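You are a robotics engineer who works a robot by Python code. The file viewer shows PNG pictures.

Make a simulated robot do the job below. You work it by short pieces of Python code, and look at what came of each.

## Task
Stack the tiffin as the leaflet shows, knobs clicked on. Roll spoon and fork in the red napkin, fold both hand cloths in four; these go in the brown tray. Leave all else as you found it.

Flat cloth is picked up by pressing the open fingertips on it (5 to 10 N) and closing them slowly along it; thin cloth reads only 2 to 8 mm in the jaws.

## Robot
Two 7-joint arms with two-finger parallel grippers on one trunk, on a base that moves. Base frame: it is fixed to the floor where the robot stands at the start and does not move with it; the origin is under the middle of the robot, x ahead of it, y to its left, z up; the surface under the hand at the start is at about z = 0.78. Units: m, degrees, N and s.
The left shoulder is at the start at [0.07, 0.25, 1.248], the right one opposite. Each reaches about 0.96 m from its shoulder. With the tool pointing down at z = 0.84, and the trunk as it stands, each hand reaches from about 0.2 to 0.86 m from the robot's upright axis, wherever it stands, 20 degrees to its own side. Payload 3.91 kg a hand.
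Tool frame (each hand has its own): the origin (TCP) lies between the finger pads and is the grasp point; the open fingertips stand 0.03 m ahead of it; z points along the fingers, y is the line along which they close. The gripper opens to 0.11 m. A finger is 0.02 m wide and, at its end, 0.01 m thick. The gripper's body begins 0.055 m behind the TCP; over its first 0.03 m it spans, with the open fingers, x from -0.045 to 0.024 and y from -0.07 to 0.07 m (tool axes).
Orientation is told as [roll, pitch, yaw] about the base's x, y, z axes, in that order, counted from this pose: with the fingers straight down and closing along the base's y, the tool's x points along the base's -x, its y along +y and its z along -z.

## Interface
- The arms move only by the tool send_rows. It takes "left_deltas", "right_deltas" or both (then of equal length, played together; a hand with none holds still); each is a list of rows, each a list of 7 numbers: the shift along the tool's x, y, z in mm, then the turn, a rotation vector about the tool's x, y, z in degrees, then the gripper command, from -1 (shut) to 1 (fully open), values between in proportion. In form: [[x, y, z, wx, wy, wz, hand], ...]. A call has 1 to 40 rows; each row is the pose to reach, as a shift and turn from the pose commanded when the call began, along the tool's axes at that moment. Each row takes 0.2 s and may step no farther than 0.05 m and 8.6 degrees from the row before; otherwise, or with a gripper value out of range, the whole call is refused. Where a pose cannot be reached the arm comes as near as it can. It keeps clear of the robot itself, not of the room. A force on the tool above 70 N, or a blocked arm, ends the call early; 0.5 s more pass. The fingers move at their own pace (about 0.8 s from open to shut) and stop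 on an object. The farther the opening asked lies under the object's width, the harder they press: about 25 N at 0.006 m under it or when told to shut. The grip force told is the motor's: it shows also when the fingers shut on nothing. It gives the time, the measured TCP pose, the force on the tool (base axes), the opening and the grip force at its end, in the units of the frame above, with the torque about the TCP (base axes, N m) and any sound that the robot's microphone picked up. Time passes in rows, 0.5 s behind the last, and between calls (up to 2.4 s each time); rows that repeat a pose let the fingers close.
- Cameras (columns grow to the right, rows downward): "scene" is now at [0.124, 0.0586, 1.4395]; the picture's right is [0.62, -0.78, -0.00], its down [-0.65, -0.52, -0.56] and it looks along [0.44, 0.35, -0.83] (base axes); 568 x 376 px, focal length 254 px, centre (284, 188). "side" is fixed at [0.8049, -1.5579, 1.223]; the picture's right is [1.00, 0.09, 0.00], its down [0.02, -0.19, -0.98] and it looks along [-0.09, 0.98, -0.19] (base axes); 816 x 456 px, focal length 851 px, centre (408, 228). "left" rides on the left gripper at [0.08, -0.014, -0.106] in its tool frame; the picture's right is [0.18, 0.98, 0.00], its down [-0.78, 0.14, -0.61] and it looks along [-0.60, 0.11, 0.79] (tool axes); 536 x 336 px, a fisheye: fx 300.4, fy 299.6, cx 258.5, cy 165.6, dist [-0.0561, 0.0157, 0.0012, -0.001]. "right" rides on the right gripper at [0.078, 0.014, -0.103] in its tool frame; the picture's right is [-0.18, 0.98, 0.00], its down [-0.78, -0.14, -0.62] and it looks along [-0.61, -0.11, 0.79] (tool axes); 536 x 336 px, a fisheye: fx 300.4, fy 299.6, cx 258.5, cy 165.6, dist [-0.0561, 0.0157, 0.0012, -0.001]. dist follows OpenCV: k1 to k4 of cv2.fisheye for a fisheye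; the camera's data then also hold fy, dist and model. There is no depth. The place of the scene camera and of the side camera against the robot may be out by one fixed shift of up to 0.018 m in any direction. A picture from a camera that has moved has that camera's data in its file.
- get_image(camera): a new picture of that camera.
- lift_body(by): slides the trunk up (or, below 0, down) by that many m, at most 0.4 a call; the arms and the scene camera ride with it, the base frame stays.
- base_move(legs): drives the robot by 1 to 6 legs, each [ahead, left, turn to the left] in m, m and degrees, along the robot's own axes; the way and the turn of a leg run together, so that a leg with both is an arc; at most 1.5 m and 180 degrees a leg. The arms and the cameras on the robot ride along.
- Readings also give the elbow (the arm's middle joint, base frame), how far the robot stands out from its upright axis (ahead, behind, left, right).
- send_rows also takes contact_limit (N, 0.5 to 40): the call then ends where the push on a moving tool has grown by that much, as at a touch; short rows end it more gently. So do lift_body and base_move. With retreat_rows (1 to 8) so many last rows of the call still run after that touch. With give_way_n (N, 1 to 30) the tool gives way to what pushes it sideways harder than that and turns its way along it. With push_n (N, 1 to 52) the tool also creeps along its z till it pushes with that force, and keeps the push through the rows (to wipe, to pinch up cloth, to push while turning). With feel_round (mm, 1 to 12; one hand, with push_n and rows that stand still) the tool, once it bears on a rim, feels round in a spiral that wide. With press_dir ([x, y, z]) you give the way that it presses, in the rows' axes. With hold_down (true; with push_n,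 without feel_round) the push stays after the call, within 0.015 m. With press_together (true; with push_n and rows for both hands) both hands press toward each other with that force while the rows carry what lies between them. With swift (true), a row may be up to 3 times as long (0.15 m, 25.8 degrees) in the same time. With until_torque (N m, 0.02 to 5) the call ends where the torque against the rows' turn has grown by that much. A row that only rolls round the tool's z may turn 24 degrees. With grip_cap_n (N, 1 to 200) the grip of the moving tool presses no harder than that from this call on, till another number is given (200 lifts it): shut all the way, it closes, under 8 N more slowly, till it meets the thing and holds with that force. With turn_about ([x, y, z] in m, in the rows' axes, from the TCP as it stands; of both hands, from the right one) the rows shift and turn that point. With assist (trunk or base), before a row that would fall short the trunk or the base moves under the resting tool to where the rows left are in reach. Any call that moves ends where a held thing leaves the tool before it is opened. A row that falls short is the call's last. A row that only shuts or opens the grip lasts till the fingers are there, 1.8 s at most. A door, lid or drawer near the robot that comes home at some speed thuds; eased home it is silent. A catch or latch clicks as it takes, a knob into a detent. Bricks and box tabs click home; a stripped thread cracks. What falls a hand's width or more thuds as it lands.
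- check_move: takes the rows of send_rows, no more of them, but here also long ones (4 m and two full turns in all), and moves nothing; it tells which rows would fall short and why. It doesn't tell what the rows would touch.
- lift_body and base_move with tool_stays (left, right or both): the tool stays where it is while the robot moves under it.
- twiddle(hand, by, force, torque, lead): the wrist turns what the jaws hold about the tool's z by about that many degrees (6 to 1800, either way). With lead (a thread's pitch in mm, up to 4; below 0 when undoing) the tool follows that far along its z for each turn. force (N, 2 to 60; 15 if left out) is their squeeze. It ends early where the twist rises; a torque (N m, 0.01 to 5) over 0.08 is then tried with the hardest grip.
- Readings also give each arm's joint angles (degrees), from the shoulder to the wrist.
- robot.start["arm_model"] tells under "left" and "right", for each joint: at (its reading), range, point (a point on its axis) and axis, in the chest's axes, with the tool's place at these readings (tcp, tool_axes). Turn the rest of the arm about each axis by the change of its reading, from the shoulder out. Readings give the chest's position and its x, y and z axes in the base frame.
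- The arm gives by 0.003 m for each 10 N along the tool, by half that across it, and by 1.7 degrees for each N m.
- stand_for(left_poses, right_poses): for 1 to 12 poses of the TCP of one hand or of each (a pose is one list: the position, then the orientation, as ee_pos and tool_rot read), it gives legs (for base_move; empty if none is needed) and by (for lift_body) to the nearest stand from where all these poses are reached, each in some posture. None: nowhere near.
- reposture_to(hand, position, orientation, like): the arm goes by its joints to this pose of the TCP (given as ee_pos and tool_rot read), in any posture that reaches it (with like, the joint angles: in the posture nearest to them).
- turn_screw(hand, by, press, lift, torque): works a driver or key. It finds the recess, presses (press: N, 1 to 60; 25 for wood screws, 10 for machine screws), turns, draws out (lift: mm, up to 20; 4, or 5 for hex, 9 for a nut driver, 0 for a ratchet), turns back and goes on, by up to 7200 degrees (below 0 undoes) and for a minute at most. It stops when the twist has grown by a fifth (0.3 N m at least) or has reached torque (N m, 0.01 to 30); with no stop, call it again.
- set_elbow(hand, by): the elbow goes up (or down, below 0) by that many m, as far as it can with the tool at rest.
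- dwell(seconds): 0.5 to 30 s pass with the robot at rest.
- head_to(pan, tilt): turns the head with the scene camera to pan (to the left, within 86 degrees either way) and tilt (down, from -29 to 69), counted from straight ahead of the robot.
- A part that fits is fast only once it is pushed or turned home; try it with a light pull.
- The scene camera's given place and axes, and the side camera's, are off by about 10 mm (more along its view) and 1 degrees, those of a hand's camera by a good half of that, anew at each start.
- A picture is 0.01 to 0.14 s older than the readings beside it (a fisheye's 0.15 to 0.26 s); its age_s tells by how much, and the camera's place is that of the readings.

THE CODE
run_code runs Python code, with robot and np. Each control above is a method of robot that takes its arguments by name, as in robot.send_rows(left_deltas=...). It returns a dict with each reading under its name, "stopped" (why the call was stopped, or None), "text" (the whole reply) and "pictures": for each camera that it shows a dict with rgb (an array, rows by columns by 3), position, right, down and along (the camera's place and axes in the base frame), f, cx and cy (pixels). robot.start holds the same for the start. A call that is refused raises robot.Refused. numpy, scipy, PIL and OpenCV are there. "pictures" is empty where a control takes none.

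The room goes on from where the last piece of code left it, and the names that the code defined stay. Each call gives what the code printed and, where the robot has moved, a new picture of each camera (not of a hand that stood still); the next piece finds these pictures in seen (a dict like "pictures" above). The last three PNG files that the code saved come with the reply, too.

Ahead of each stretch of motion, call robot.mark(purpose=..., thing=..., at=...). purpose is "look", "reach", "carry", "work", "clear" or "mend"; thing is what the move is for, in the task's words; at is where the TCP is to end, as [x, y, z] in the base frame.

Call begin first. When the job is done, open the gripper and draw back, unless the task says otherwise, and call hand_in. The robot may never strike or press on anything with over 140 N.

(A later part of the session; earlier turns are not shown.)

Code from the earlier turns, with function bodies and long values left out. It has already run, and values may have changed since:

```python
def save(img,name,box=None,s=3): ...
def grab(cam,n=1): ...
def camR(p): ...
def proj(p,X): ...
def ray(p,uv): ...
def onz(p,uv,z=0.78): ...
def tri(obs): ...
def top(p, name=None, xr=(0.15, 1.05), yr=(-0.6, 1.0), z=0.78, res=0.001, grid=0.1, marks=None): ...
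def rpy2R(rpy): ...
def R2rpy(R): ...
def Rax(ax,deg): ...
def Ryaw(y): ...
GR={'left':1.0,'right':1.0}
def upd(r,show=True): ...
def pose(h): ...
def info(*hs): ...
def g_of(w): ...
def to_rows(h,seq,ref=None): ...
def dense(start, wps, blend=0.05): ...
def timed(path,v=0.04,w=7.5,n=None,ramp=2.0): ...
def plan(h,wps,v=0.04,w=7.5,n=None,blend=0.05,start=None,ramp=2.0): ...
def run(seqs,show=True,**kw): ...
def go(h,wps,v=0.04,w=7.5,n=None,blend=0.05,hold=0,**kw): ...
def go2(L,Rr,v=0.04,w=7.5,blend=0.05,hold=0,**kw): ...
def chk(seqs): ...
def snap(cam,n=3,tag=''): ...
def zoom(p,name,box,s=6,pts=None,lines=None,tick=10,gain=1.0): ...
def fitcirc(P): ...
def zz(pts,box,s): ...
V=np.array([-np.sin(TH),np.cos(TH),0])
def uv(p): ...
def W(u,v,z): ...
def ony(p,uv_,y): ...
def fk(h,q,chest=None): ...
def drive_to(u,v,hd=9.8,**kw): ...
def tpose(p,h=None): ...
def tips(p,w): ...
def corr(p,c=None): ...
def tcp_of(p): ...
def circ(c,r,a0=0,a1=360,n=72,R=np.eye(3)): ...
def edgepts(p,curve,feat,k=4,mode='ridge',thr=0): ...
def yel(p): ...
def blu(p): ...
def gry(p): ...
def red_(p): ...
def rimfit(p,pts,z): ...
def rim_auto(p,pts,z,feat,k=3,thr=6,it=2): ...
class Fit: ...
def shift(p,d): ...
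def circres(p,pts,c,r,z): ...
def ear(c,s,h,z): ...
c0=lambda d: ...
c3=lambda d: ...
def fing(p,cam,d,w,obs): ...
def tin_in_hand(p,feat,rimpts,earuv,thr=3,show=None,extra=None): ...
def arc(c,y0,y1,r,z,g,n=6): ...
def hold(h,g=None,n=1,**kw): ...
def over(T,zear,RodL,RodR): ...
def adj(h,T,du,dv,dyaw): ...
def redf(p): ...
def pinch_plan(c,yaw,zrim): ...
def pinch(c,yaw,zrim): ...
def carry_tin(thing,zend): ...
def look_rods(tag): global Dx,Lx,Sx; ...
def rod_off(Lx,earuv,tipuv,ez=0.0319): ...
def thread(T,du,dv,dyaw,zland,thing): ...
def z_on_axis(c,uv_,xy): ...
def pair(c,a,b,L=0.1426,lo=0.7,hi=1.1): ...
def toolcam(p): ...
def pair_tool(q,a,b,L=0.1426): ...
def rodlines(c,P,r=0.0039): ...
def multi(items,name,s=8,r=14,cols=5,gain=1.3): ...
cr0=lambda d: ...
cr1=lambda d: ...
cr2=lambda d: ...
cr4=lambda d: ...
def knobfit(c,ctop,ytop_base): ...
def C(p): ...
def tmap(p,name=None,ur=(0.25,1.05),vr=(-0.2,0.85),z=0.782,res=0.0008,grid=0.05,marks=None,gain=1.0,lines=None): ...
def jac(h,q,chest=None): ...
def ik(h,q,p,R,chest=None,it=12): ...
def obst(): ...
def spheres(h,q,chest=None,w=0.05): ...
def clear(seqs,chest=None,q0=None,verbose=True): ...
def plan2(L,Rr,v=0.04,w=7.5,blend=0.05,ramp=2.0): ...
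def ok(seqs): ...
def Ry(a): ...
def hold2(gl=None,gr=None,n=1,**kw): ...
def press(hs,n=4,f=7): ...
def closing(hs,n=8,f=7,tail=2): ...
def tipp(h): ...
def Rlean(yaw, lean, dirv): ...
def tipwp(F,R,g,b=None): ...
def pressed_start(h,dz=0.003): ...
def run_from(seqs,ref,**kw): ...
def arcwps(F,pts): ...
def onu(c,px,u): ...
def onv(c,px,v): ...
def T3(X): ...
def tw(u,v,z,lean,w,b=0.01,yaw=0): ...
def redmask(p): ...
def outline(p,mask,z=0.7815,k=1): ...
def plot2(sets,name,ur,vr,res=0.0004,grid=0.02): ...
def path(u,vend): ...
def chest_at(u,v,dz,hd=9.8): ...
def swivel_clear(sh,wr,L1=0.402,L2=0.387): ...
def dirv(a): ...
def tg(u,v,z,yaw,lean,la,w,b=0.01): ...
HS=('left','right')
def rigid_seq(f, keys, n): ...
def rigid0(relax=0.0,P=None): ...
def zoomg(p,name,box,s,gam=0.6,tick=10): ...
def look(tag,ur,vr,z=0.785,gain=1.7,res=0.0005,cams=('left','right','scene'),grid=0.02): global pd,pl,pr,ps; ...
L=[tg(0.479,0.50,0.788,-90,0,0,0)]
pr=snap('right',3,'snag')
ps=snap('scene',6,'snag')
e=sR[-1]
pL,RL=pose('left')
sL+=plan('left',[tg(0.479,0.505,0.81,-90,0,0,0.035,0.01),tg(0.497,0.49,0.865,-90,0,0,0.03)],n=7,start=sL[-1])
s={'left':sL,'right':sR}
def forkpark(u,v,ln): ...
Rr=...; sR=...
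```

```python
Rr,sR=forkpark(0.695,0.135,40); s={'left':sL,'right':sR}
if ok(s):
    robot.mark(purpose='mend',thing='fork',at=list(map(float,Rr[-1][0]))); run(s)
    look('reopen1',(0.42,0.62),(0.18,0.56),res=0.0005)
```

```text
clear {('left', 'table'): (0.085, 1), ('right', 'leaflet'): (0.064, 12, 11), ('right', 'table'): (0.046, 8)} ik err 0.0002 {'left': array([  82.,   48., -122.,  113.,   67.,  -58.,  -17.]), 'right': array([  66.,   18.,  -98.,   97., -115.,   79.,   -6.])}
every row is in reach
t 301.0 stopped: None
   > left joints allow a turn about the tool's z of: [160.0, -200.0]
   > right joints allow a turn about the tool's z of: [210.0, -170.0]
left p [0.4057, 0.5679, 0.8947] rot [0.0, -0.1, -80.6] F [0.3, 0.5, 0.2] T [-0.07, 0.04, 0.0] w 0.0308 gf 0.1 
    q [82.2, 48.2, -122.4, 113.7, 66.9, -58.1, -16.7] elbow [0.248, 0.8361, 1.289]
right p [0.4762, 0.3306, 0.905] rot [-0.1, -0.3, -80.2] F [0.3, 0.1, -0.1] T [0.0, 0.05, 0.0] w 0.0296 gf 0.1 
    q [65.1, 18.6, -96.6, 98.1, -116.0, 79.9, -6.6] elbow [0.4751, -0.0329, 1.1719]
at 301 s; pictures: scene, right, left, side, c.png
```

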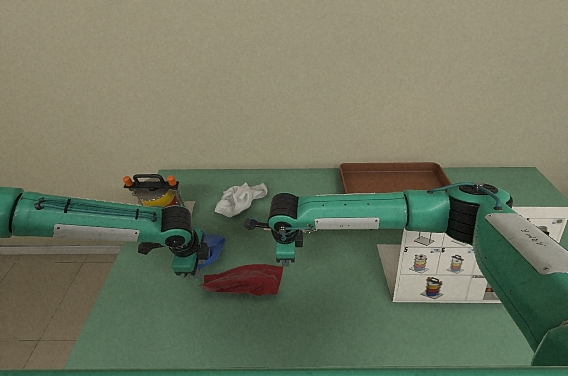

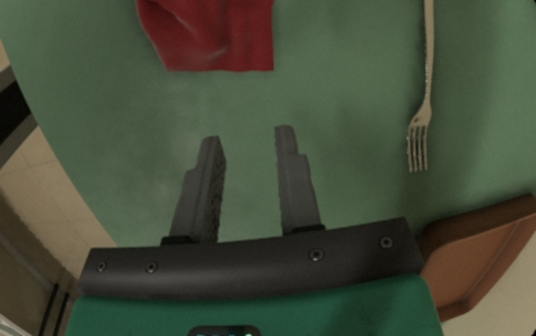

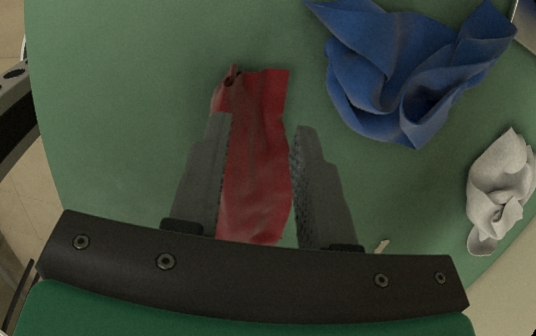

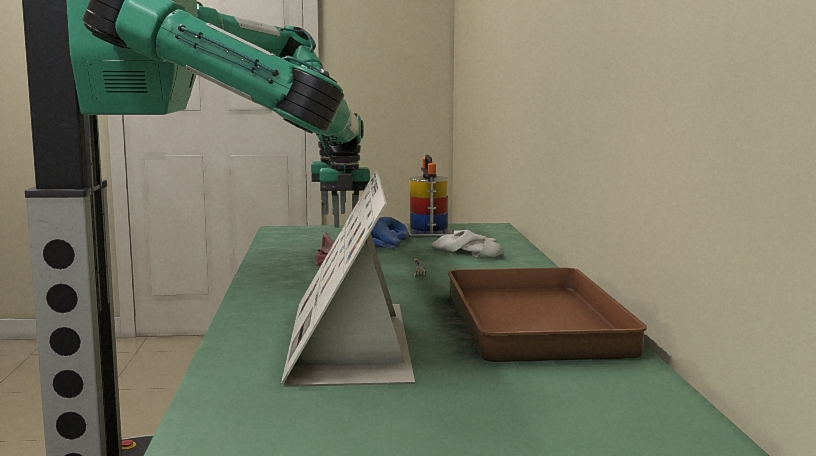

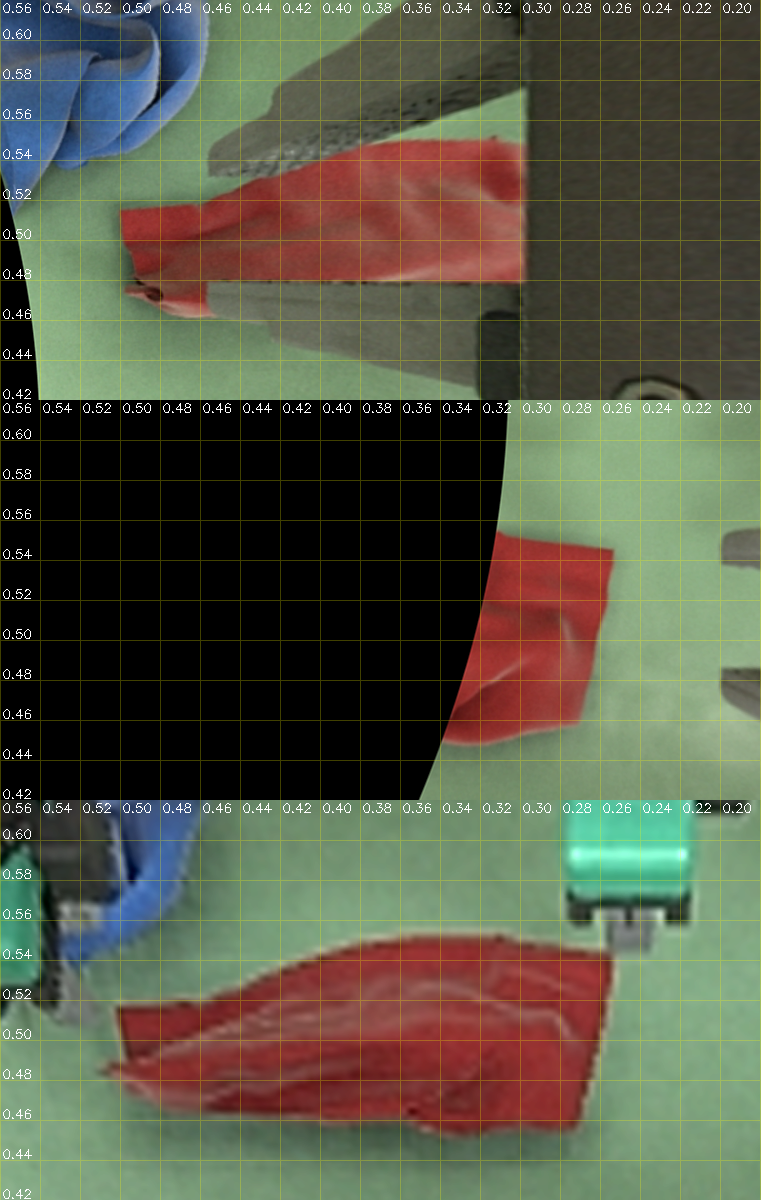

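```python
L=[tg(0.504,0.488,0.80,-90,0,0,0.023,0.01),tg(0.504,0.488,0.7835,-90,0,0,0.023)]
Rr=[tg(0.532,0.268,0.80,-90,0,0,0.024,0.01),tg(0.532,0.268,0.7835,-90,0,0,0.024)]
s=plan2(L,Rr,v=0.025,ramp=1.5)
if ok(s):
    robot.mark(purpose='mend',thing='red napkin',at=list(map(float,Rr[-1][0]))); run(s,show=False)
    press(HS,3); closing(HS,6)
```

```text
clear {('left', 'table'): (0.08, 5), ('right', 'table'): (0.08, 5), 'arms': (0.074, 5, (19, 17))} ik err 0.0001 {'left': array([  74.,   43., -123.,  103.,   63.,  -51.,  -17.]), 'right': array([  59.,   12., -100.,   84., -120.,   72.,  -11.])}
every row is in reach
t 303.7 stopped: None
   > left joints allow a turn about the tool's z of: [160.0, -200.0]
   > right joints allow a turn about the tool's z of: [210.0, -170.0]
left p [0.4139, 0.5659, 0.8098] rot [0.0, 0.1, -80.1] F [0.3, 1.8, 6.4] T [-0.1, 0.16, -0.02] w 0.0206 gf 0.1 
    q [73.5, 42.4, -123.3, 102.5, 62.8, -51.5, -16.4] elbow [0.2691, 0.8098, 1.24]
right p [0.4787, 0.3554, 0.8084] rot [0.2, 0.0, -80.3] F [1.3, 0.1, 5.0] T [-0.06, 0.14, 0.01] w 0.0236 gf 0.2 
    q [58.1, 12.4, -100.0, 83.7, -121.0, 71.6, -10.5] elbow [0.4529, 0.0058, 1.1259]
t 306.5 stopped: None
   > left joints allow a turn about the tool's z of: [160.0, -200.0]
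   > right joints allow a turn about the tool's z of: [210.0, -170.0]
left p [0.4136, 0.565, 0.8097] rot [0.1, -0.1, -80.1] F [0.4, 0.5, 4.9] T [-0.04, 0.05, 0.0] w 0.0 gf 20.1 
    q [73.4, 42.5, -123.1, 102.6, 62.7, -51.4, -16.4] elbow [0.268, 0.8101, 1.239]
right p [0.4789, 0.3556, 0.8083] rot [0.3, 0.1, -80.2] F [0.6, -0.2, 7.4] T [-0.07, 0.11, 0.0] w 0.0018 gf 25.0 
    q [58.1, 12.3, -100.0, 83.7, -121.1, 71.5, -10.5] elbow [0.4529, 0.0058, 1.1259]
at 307 s; pictures: scene, right, left, side
```

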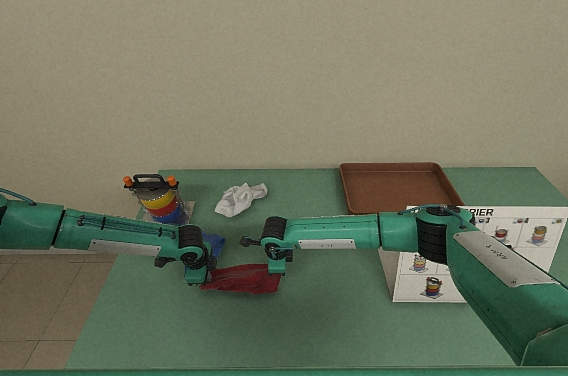

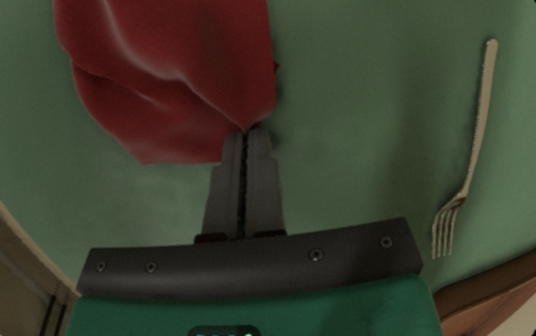

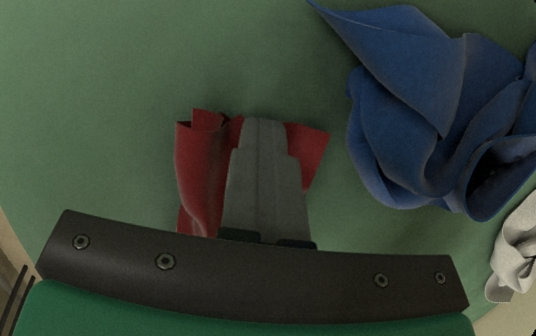

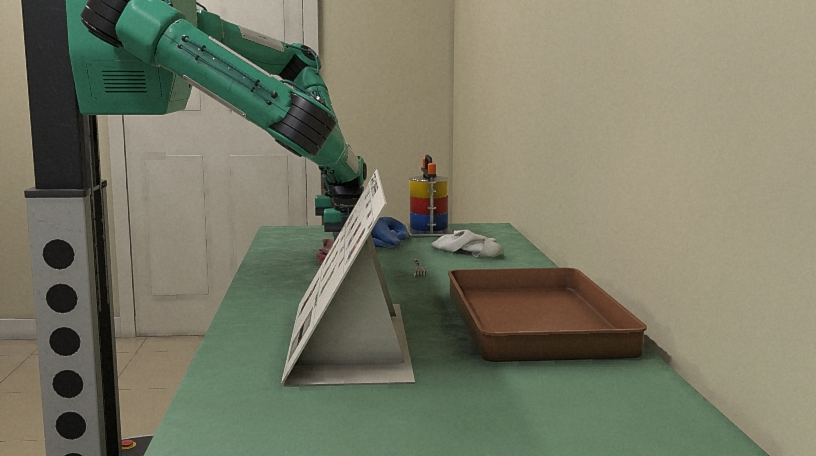

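```python
pl=snap('left',3,'miss'); cl=C(pl)
for px in [(331,133),(287,123),(308,190),(240,116),(222,112),(193,108),(176,122)]: print(px,T3(onz(cl,px,0.782)))
zoomg(pl,'a.png',(160,90,360,250),5,0.6); print(T3(tipp('left')))
```

```text
(331, 133) [0.5375 0.4949 0.782 ]
(287, 123) [0.5143 0.4959 0.782 ]
(308, 190) [0.5369 0.4555 0.782 ]
(240, 116) [0.4915 0.4954 0.782 ]
(222, 112) [0.4827 0.496  0.782 ]
(193, 108) [0.4686 0.4959 0.782 ]
(176, 122) [0.4606 0.4867 0.782 ]
[0.5038 0.4863 0.7797]
at 307 s; pictures: a.png
```

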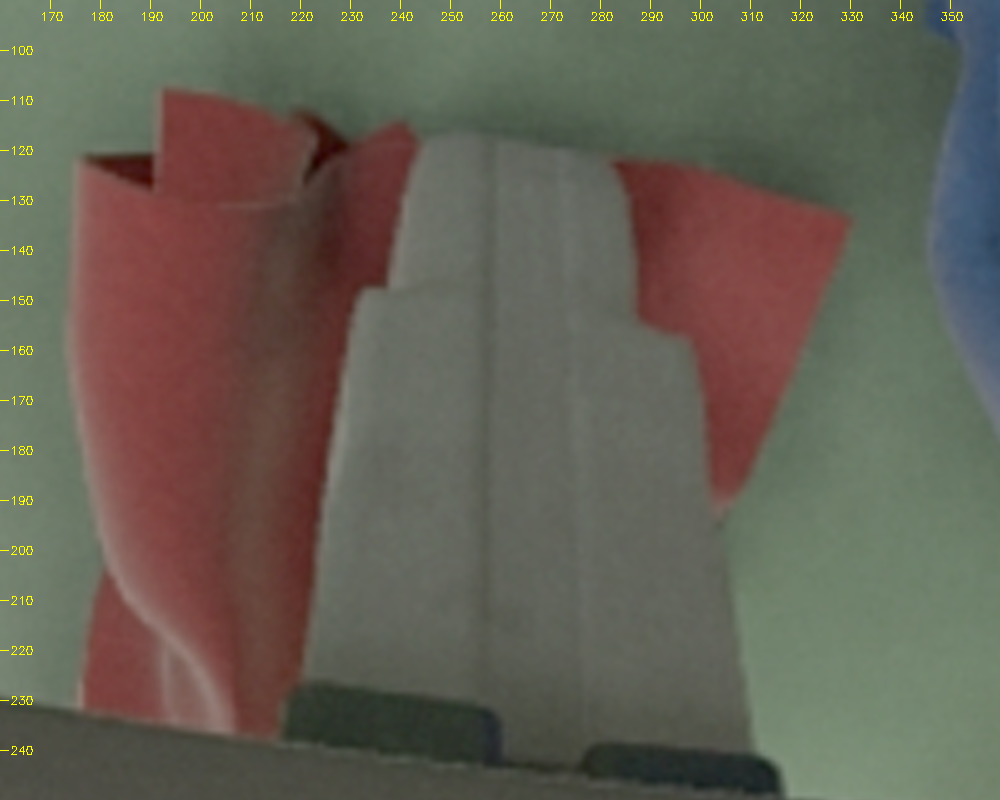

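```python
ref={'left':pressed_start('left',0.002)}
L=[tg(0.506,0.486,0.792,-90,0,0,0.012,0.004),tg(0.520,0.483,0.792,-90,0,0,0.026,0.004),tg(0.520,0.483,0.7825,-90,0,0,0.026)]
s={'left':plan('left',L,n=5,start=ref['left'])}
robot.mark(purpose='mend',thing='red napkin',at=list(map(float,L[-1][0]))); run_from(s,ref)
press(['left'],3); closing(['left'],6)
```

```text
t 307.8 stopped: None
   > left joints allow a turn about the tool's z of: [160.0, -200.0]
left p [0.4304, 0.5655, 0.8121] rot [0.0, 0.3, -80.2] F [0.2, 0.5, 0.5] T [-0.07, 0.03, 0.01] w 0.026 gf 0.1 
    q [73.8, 41.4, -122.2, 100.4, 65.1, -52.0, -18.6] elbow [0.275, 0.805, 1.2402]
t 308.9 stopped: None
   > left joints allow a turn about the tool's z of: [160.0, -270.0]
left p [0.4302, 0.5653, 0.8086] rot [-0.2, 0.2, -80.1] F [0.0, 0.2, 7.6] T [-0.1, 0.18, 0.0] w 0.026 gf 0.2 
    q [73.3, 41.1, -122.1, 99.7, 65.4, -51.8, -19.0] elbow [0.275, 0.804, 1.237]
t 312.0 stopped: None
   > left joints allow a turn about the tool's z of: [160.0, -270.0]
left p [0.4303, 0.5651, 0.8086] rot [0.2, 0.2, -80.1] F [0.1, 0.0, 8.7] T [-0.09, 0.1, -0.01] w 0.0018 gf 25.1 
    q [73.2, 41.2, -121.9, 100.0, 64.6, -51.8, -18.4] elbow [0.2741, 0.8039, 1.2369]
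at 312 s; pictures: scene, left, side
```

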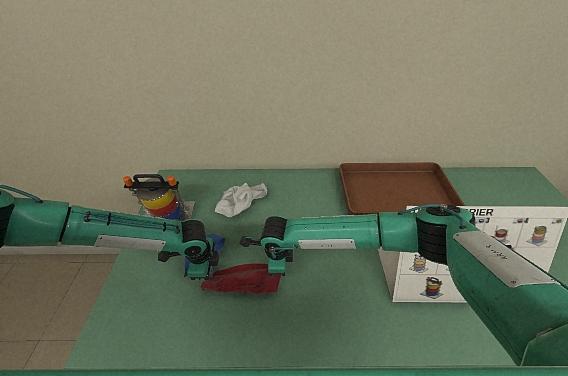

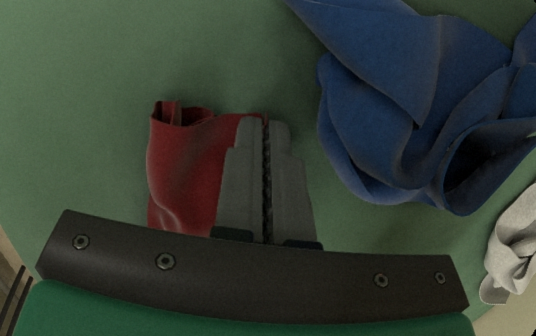

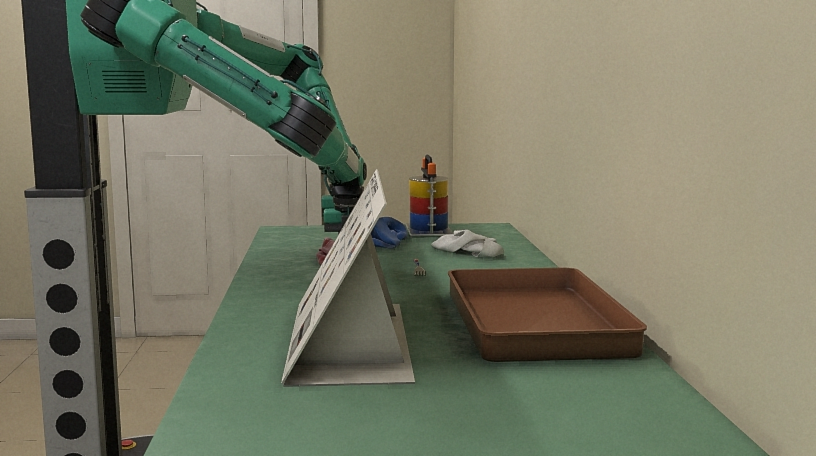

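```python
def pair(u,v,z,sep,b=0.03,w=0,yaw=(-90,-90),lean=0,la=0,az=90):
    d=dirv(az); return {h:tipwp(W(u,v,z)+d*sep/2*sg,Rlean(y,lean,dirv(la)),g_of(w),b) for h,sg,y in(('left',1,yaw[0]),('right',-1,yaw[1]))}
def pseq(P,n=None,v=0.03,w=7,ref=None,ramp=2.0):
    st={h:(ref[h] if ref else None) for h in HS}
    if n is None: n=max(len(plan(h,[p[h] for p in P],v=v,w=w,start=st[h],ramp=ramp)) for h in HS)
    return {h:plan(h,[p[h] for p in P],v=v,w=w,n=n,start=st[h],ramp=ramp) for h in HS}
ref={h:pressed_start(h,0.002) for h in HS}
P=[pair(0.526,0.372,0.80,0.218,0.01),pair(0.545,0.31,0.825,0.225),pair(0.63,0.28,0.865,0.226),pair(0.655,0.28,0.94,0.226)]
s=pseq(P,v=0.022,ref=ref)
if ok(s):
    robot.mark(purpose='mend',thing='red napkin',at=list(map(float,P[-1]['right'][0]))); run_from(s,ref)
ps=snap('scene',4,'peel'); zoomg(ps,'a.png',(210,190,340,300),8,0.7)
```

```text
clear {('left', 'table'): (0.078, 0), ('right', 'leaflet'): (0.093, 8, 10), ('right', 'table'): (0.077, 0), 'arms': (0.066, 0, (19, 17))} ik err 0.0 {'left': array([  86.,   30., -111.,   89.,   87.,  -67.,  -30.]), 'right': array([  73.,   24.,  -92.,   85., -105.,   80.,  -27.])}
every row is in reach
t 319.2 stopped: None
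   > left joints allow a turn about the tool's z of: [140.0, -200.0]
   > right joints allow a turn about the tool's z of: [230.0, -140.0]
left p [0.5792, 0.4991, 0.9687] rot [-0.1, 0.1, -80.2] F [0.6, -1.3, 0.2] T [-0.07, 0.03, -0.01] w 0.0018 gf 24.8 
    q [86.2, 30.1, -110.9, 89.6, 86.4, -67.2, -29.2] elbow [0.3441, 0.7491, 1.306]
right p [0.6181, 0.2747, 0.9686] rot [-0.2, 0.1, -80.2] F [0.1, 1.7, -0.4] T [0.0, 0.05, -0.01] w 0.0018 gf 25.1 
    q [72.9, 24.4, -91.4, 86.0, -105.1, 80.5, -26.8] elbow [0.4891, -0.0699, 1.2268]
at 319 s; pictures: scene, right, left, side, a.png
```

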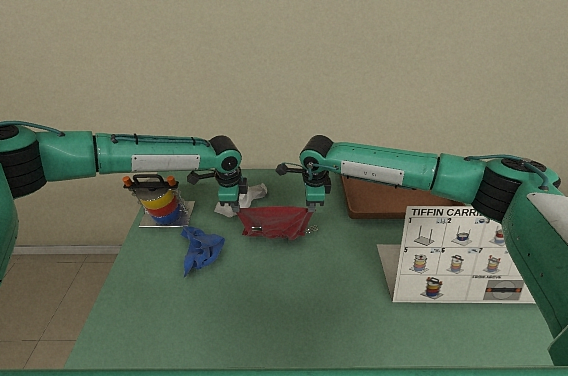

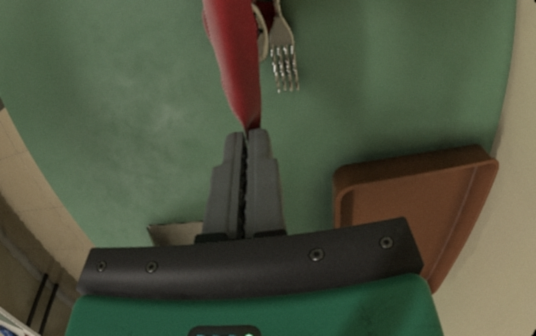

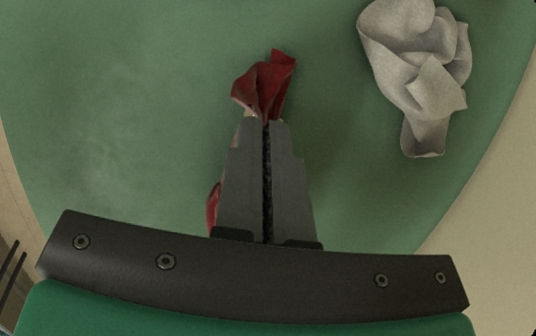

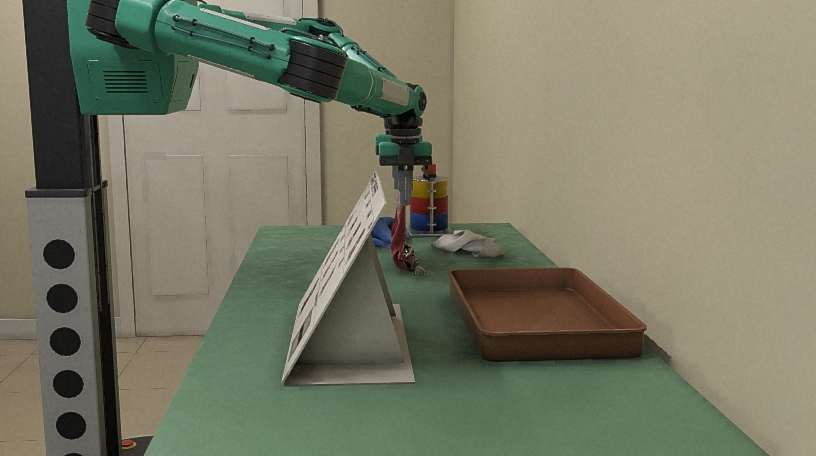

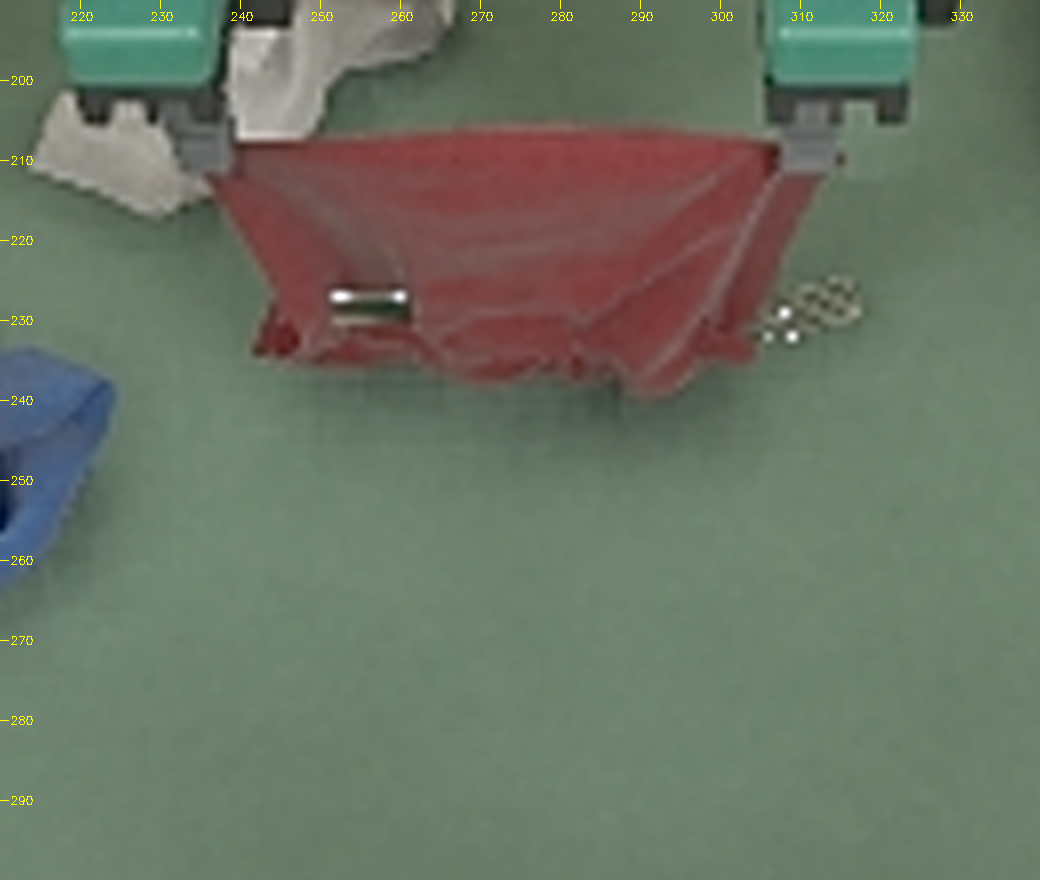

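```python
pd=snap('side',6,'peel'); pr=snap('right',3,'peel'); pl=snap('left',3,'peel')
zoomg(pd,'a.png',(375,190,440,285),10,0.6); zoomg(pr,'b.png',(190,0,320,140),6,0.6); zoomg(pl,'c.png',(190,30,320,240),4.5,0.6)
```

```text
at 319 s; pictures: a.png, b.png, c.png
```

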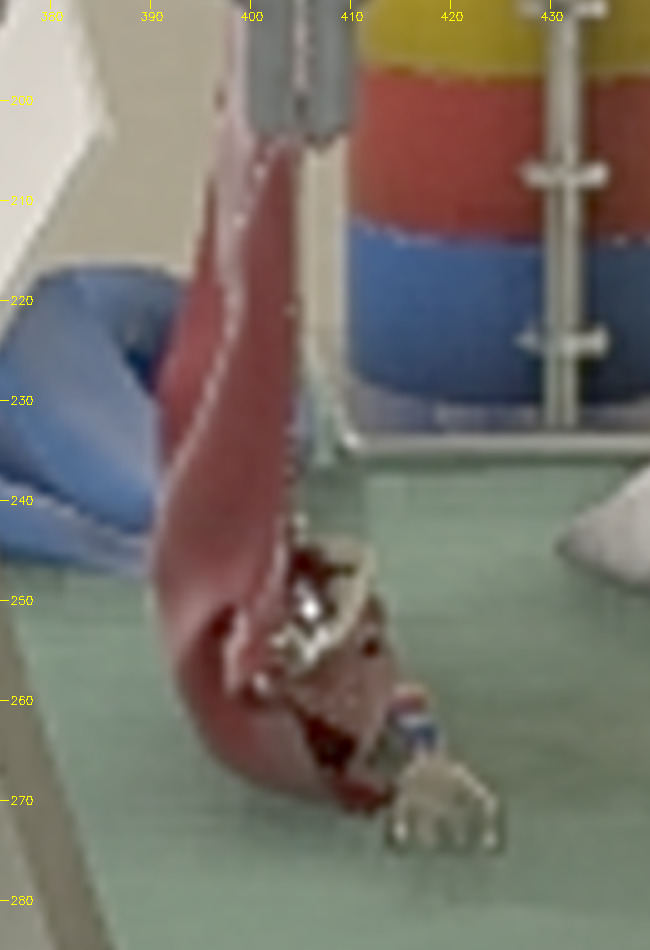

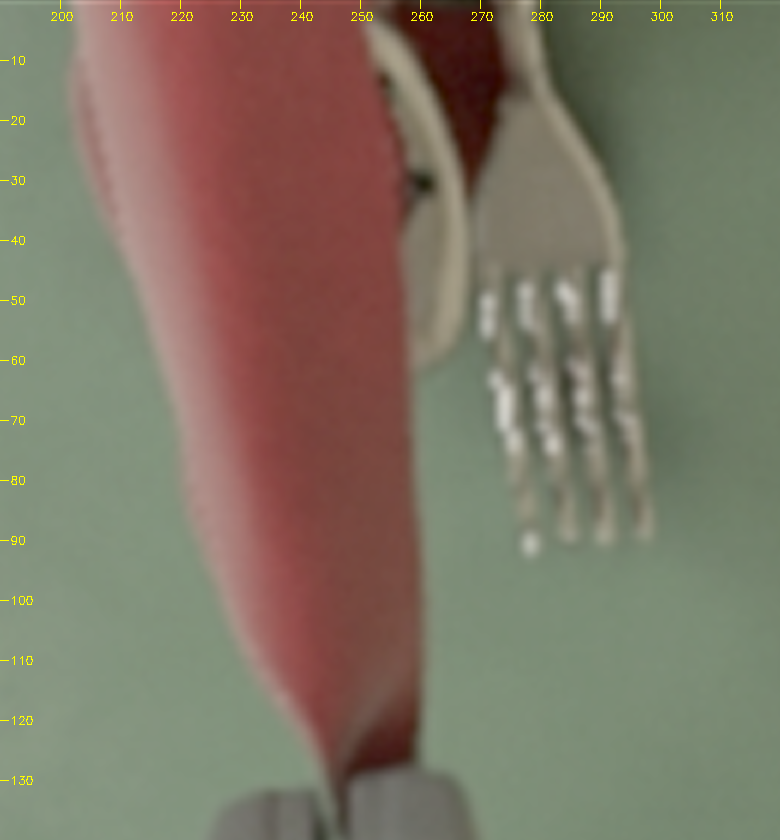

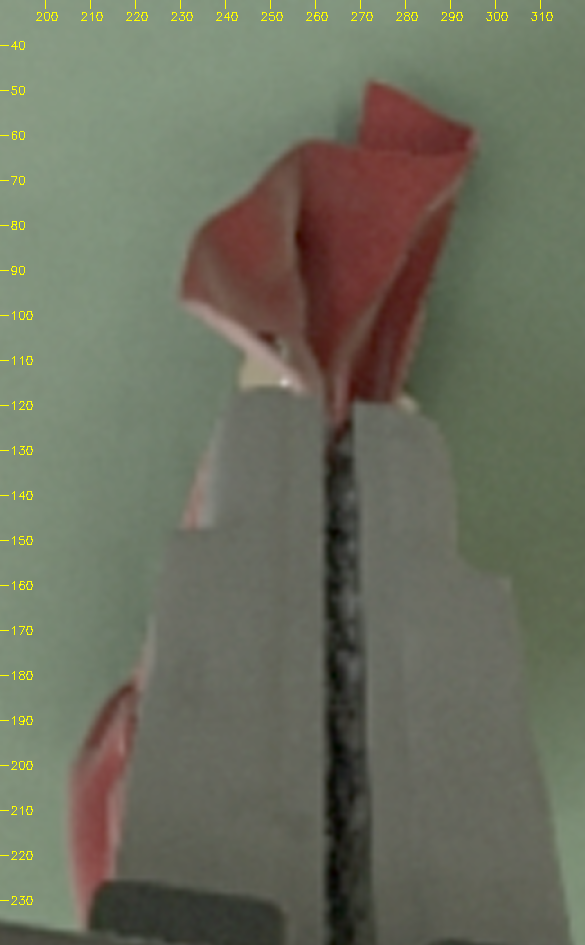

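```python
P=[pair(0.60,0.28,0.885,0.225),pair(0.49,0.28,0.815,0.225),pair(0.345,0.28,0.788,0.225)]
s=pseq(P,v=0.028)
if ok(s):
    robot.mark(purpose='mend',thing='red napkin',at=list(map(float,P[-1]['right'][0]))); run(s)
look('open',(0.3,0.72),(0.1,0.46),res=0.0007,grid=0.05)
zoomg(ps,'a.png',(220,225,330,345),8,0.7)
```

```text
clear {('left', 'table'): (0.085, 14), ('right', 'table'): (0.085, 14), 'arms': (0.075, 3, (19, 17))} ik err 0.0001 {'left': array([  65.,   35., -125.,  121.,   42.,  -64.,   15.]), 'right': array([  51.,   30., -108.,  117., -139.,   77.,    9.])}
every row is in reach
t 322.9 stopped: None
   > left joints allow a turn about the tool's z of: [200.0, -250.0]
   > right joints allow a turn about the tool's z of: [200.0, -210.0]
left p [0.2728, 0.4457, 0.8178] rot [-0.1, -0.1, -80.1] F [0.6, 0.3, 0.6] T [-0.07, 0.06, -0.01] w 0.0018 gf 25.3 
    q [64.3, 35.4, -124.6, 121.2, 41.5, -64.4, 14.4] elbow [0.2821, 0.7731, 1.1822]
right p [0.3113, 0.2247, 0.8177] rot [-0.3, 0.1, -80.2] F [0.3, 0.3, -0.1] T [0.02, 0.04, -0.01] w 0.0018 gf 25.2 
    q [50.4, 29.8, -107.3, 117.1, -138.8, 77.1, 8.8] elbow [0.4111, -0.1188, 1.106]
at 323 s; pictures: scene, right, left, side, c.png, a.png
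```

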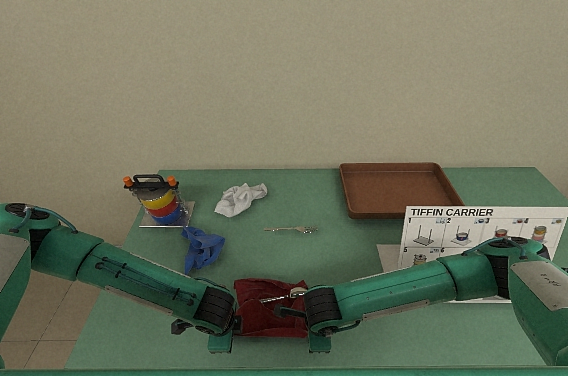

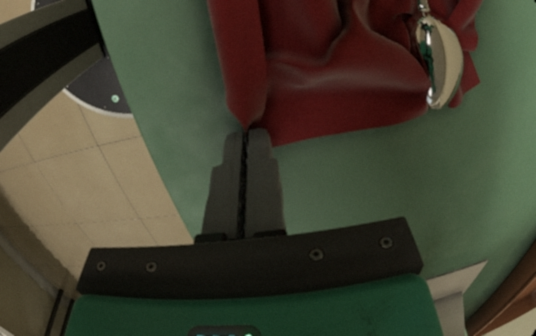

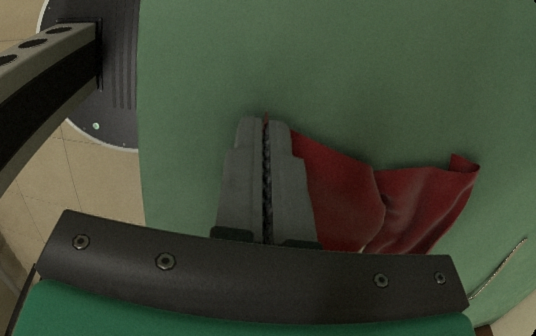

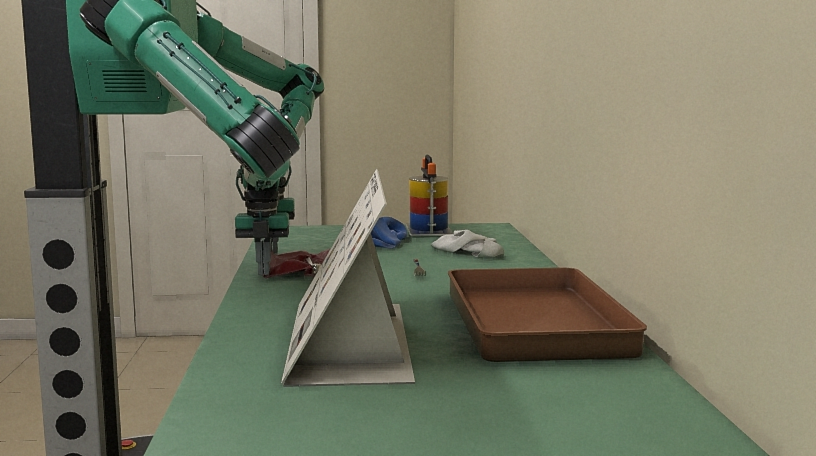

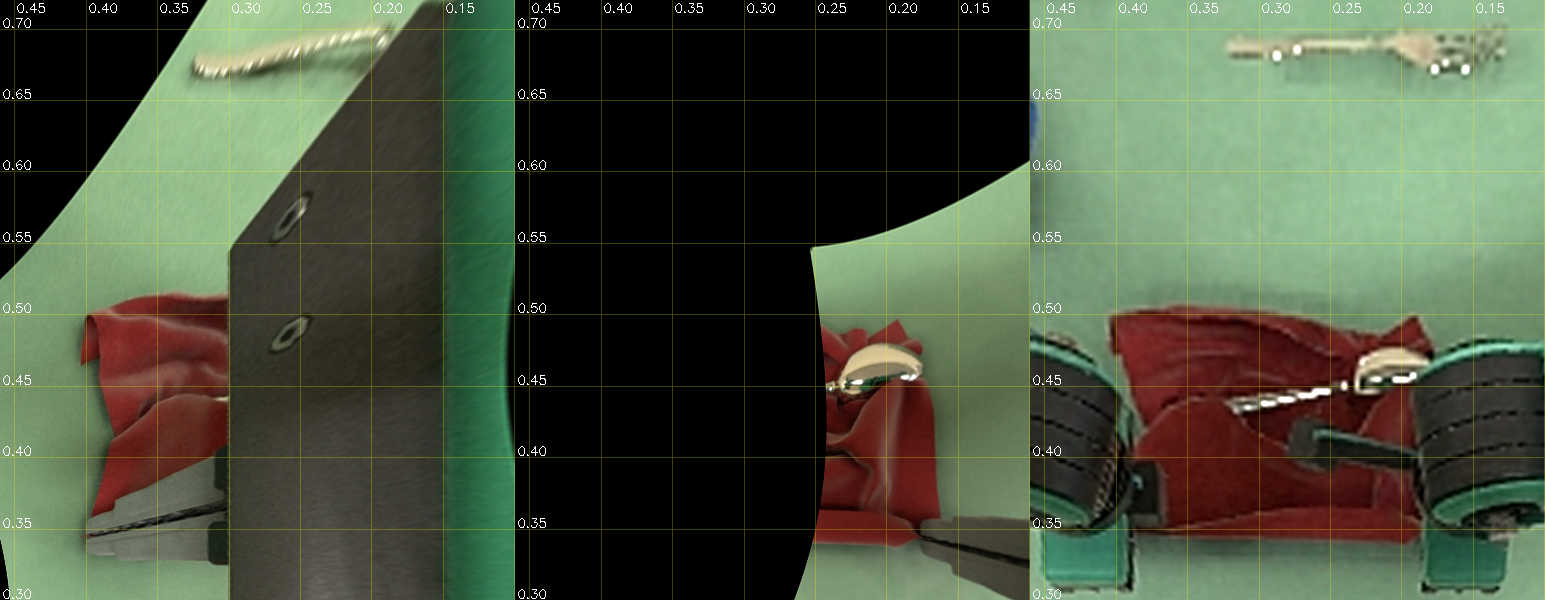

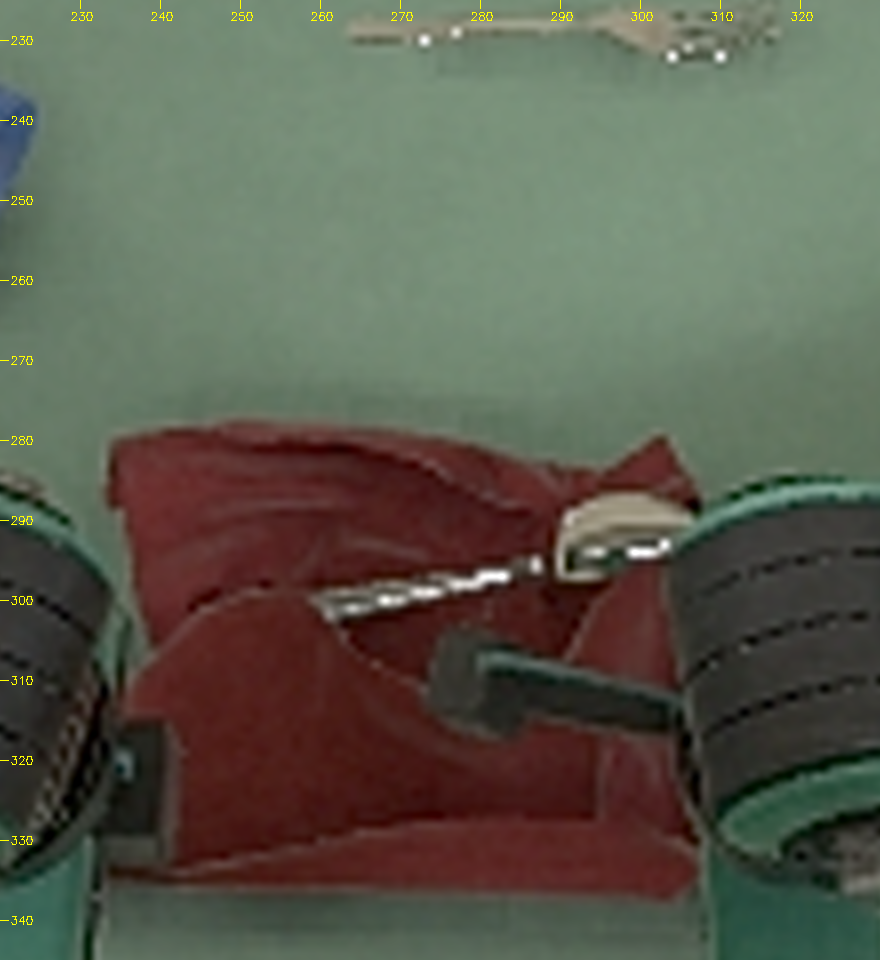

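```python
pR,RR=pose('right'); sR=[(pR,RR,g_of(0.016))]
Rr=[tg(0.338,0.165,0.81,-90,0,0,0.022,0.01),tg(0.45,0.225,0.86,-79,15,-79,0.03)]
sR+=plan('right',Rr,v=0.03,start=sR[-1]); s={'right':sR}
if ok(s):
    robot.mark(purpose='mend',thing='spoon',at=list(map(float,Rr[-1][0]))); run(s)
look('spoon hover',(0.3,0.55),(0.12,0.44),res=0.0005,cams=('right','scene'))
zoomg(pr,'a.png',(120,0,400,200),4.5,0.6)
```

```text
clear {('right', 'table'): (0.084, 0), 'arms': (0.072, 4, (14, 17))} ik err 0.0001 {'right': array([  60.,   30.,  -99.,  111., -119.,   64.,  -16.])}
every row is in reach
t 325.4 stopped: None
   > right joints allow a turn about the tool's z of: [240.0, -190.0]
right p [0.4076, 0.2906, 0.8899] rot [0.2, 14.9, -69.3] F [0.5, 0.0, -0.1] T [0.03, 0.07, 0.02] w 0.0288 gf 0.0 
    q [60.2, 30.5, -98.9, 111.8, -119.8, 64.1, -15.1] elbow [0.4461, -0.1169, 1.1588]
at 325 s; pictures: scene, right, side, c.png, a.png
```

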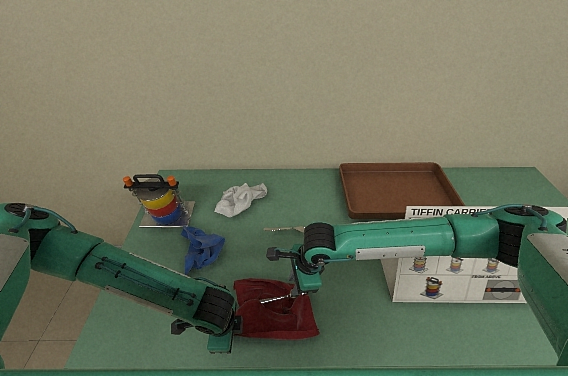

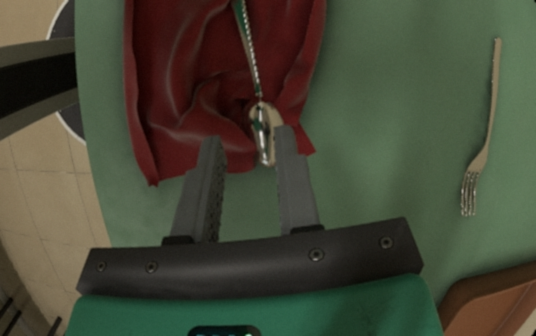

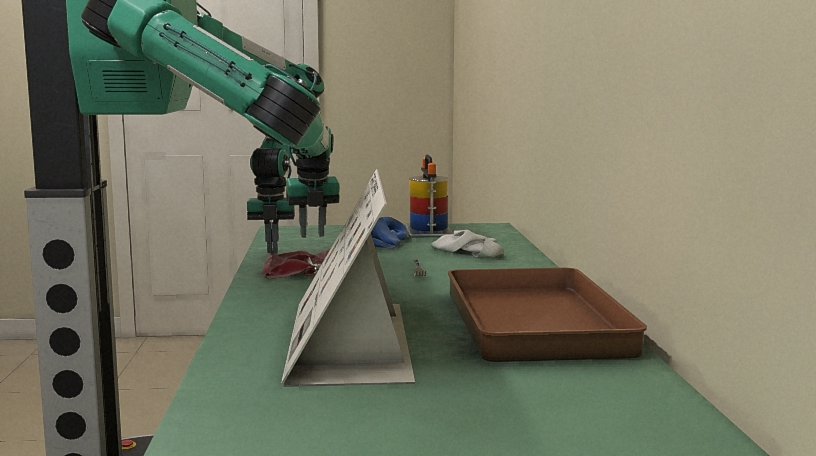

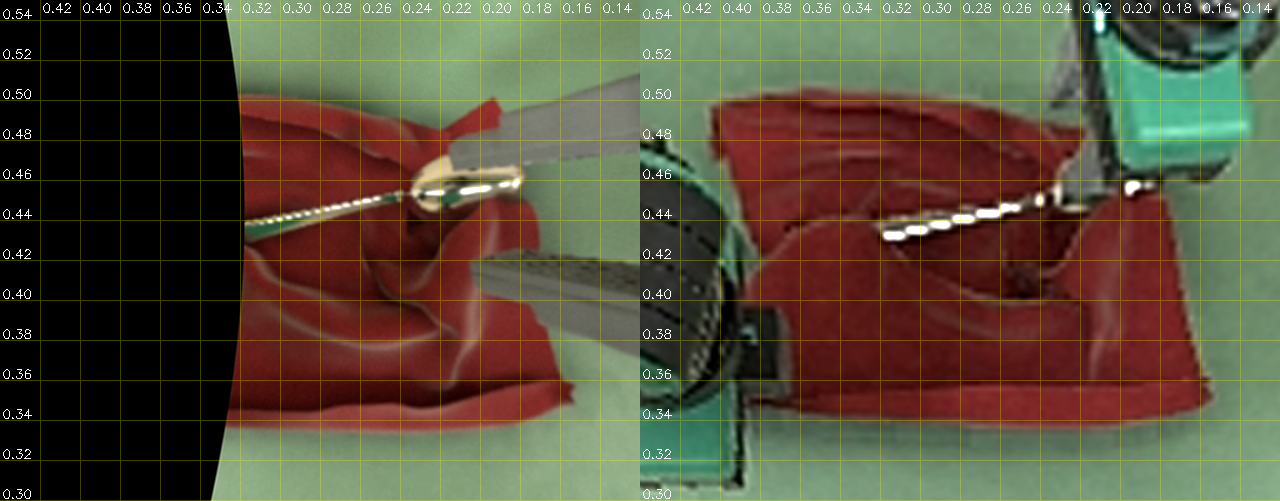

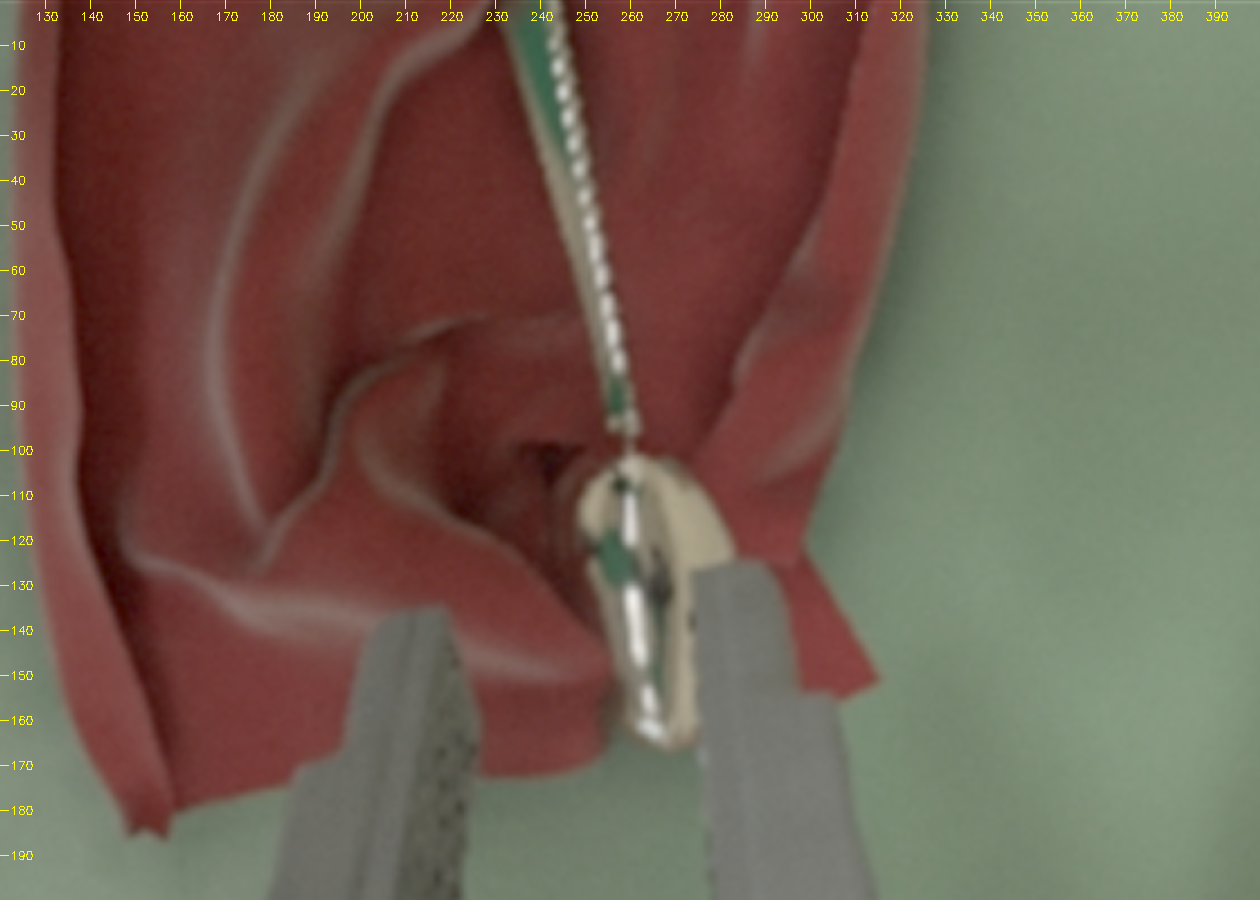

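```python
cr,cs,cd=C(pr),C(ps),C(pd)
def sp(u,v,z=0.785): return proj(cs,W(u,v,z))
for nm,obs in [('neck',[(cr,(259,92)),(cs,sp(0.450,0.241))]),('bowl base',[(cr,(260,102)),(cs,sp(0.4525,0.232))]),('bowl tip',[(cr,(267,166)),(cs,sp(0.459,0.182))]),('handle',[(cr,(245,20)),(cs,sp(0.437,0.30))])]:
    X,e=tri(obs); print(nm,T3(X),e)
zoomg(pr,'a.png',(440,20,520,230),5,0.7); zoomg(pd,'b.png',(400,250,440,285),20,0.7,5); zoomg(pd,'c.png',(255,240,335,285),14,0.6,5)
for px in [(461.5,215),(475,215)]:
    for z in(0.782,0.80): print(px,z,T3(onz(cr,px,z)),proj(cd,onz(cr,px,z)))
```

```text
neck [0.4522 0.2411 0.7795] [array([-0.2,  0.2]), array([-0.1, -0.1])]
bowl base [0.4535 0.2327 0.7819] [array([0.1, 0.9]), array([-0.2,  0. ])]
bowl tip [0.4594 0.181  0.7882] [array([-1.6, -1.6]), array([ 0.4, -0.5])]
handle [0.4397 0.3009 0.7781] [array([-0.3,  0.5]), array([-0.1, -0.1])]
(461.5, 215) 0.782 [0.6874 0.1237 0.782 ] [421.8366 278.3067]
(461.5, 215) 0.8 [0.6704 0.1355 0.8   ] [413.5153 269.1333]
(475, 215) 0.782 [0.7112 0.1226 0.782 ] [432.8332 278.1904]
(475, 215) 0.8 [0.6924 0.1345 0.8   ] [423.6515 269.029 ]
at 325 s; pictures: a.png, b.png, c.png
```

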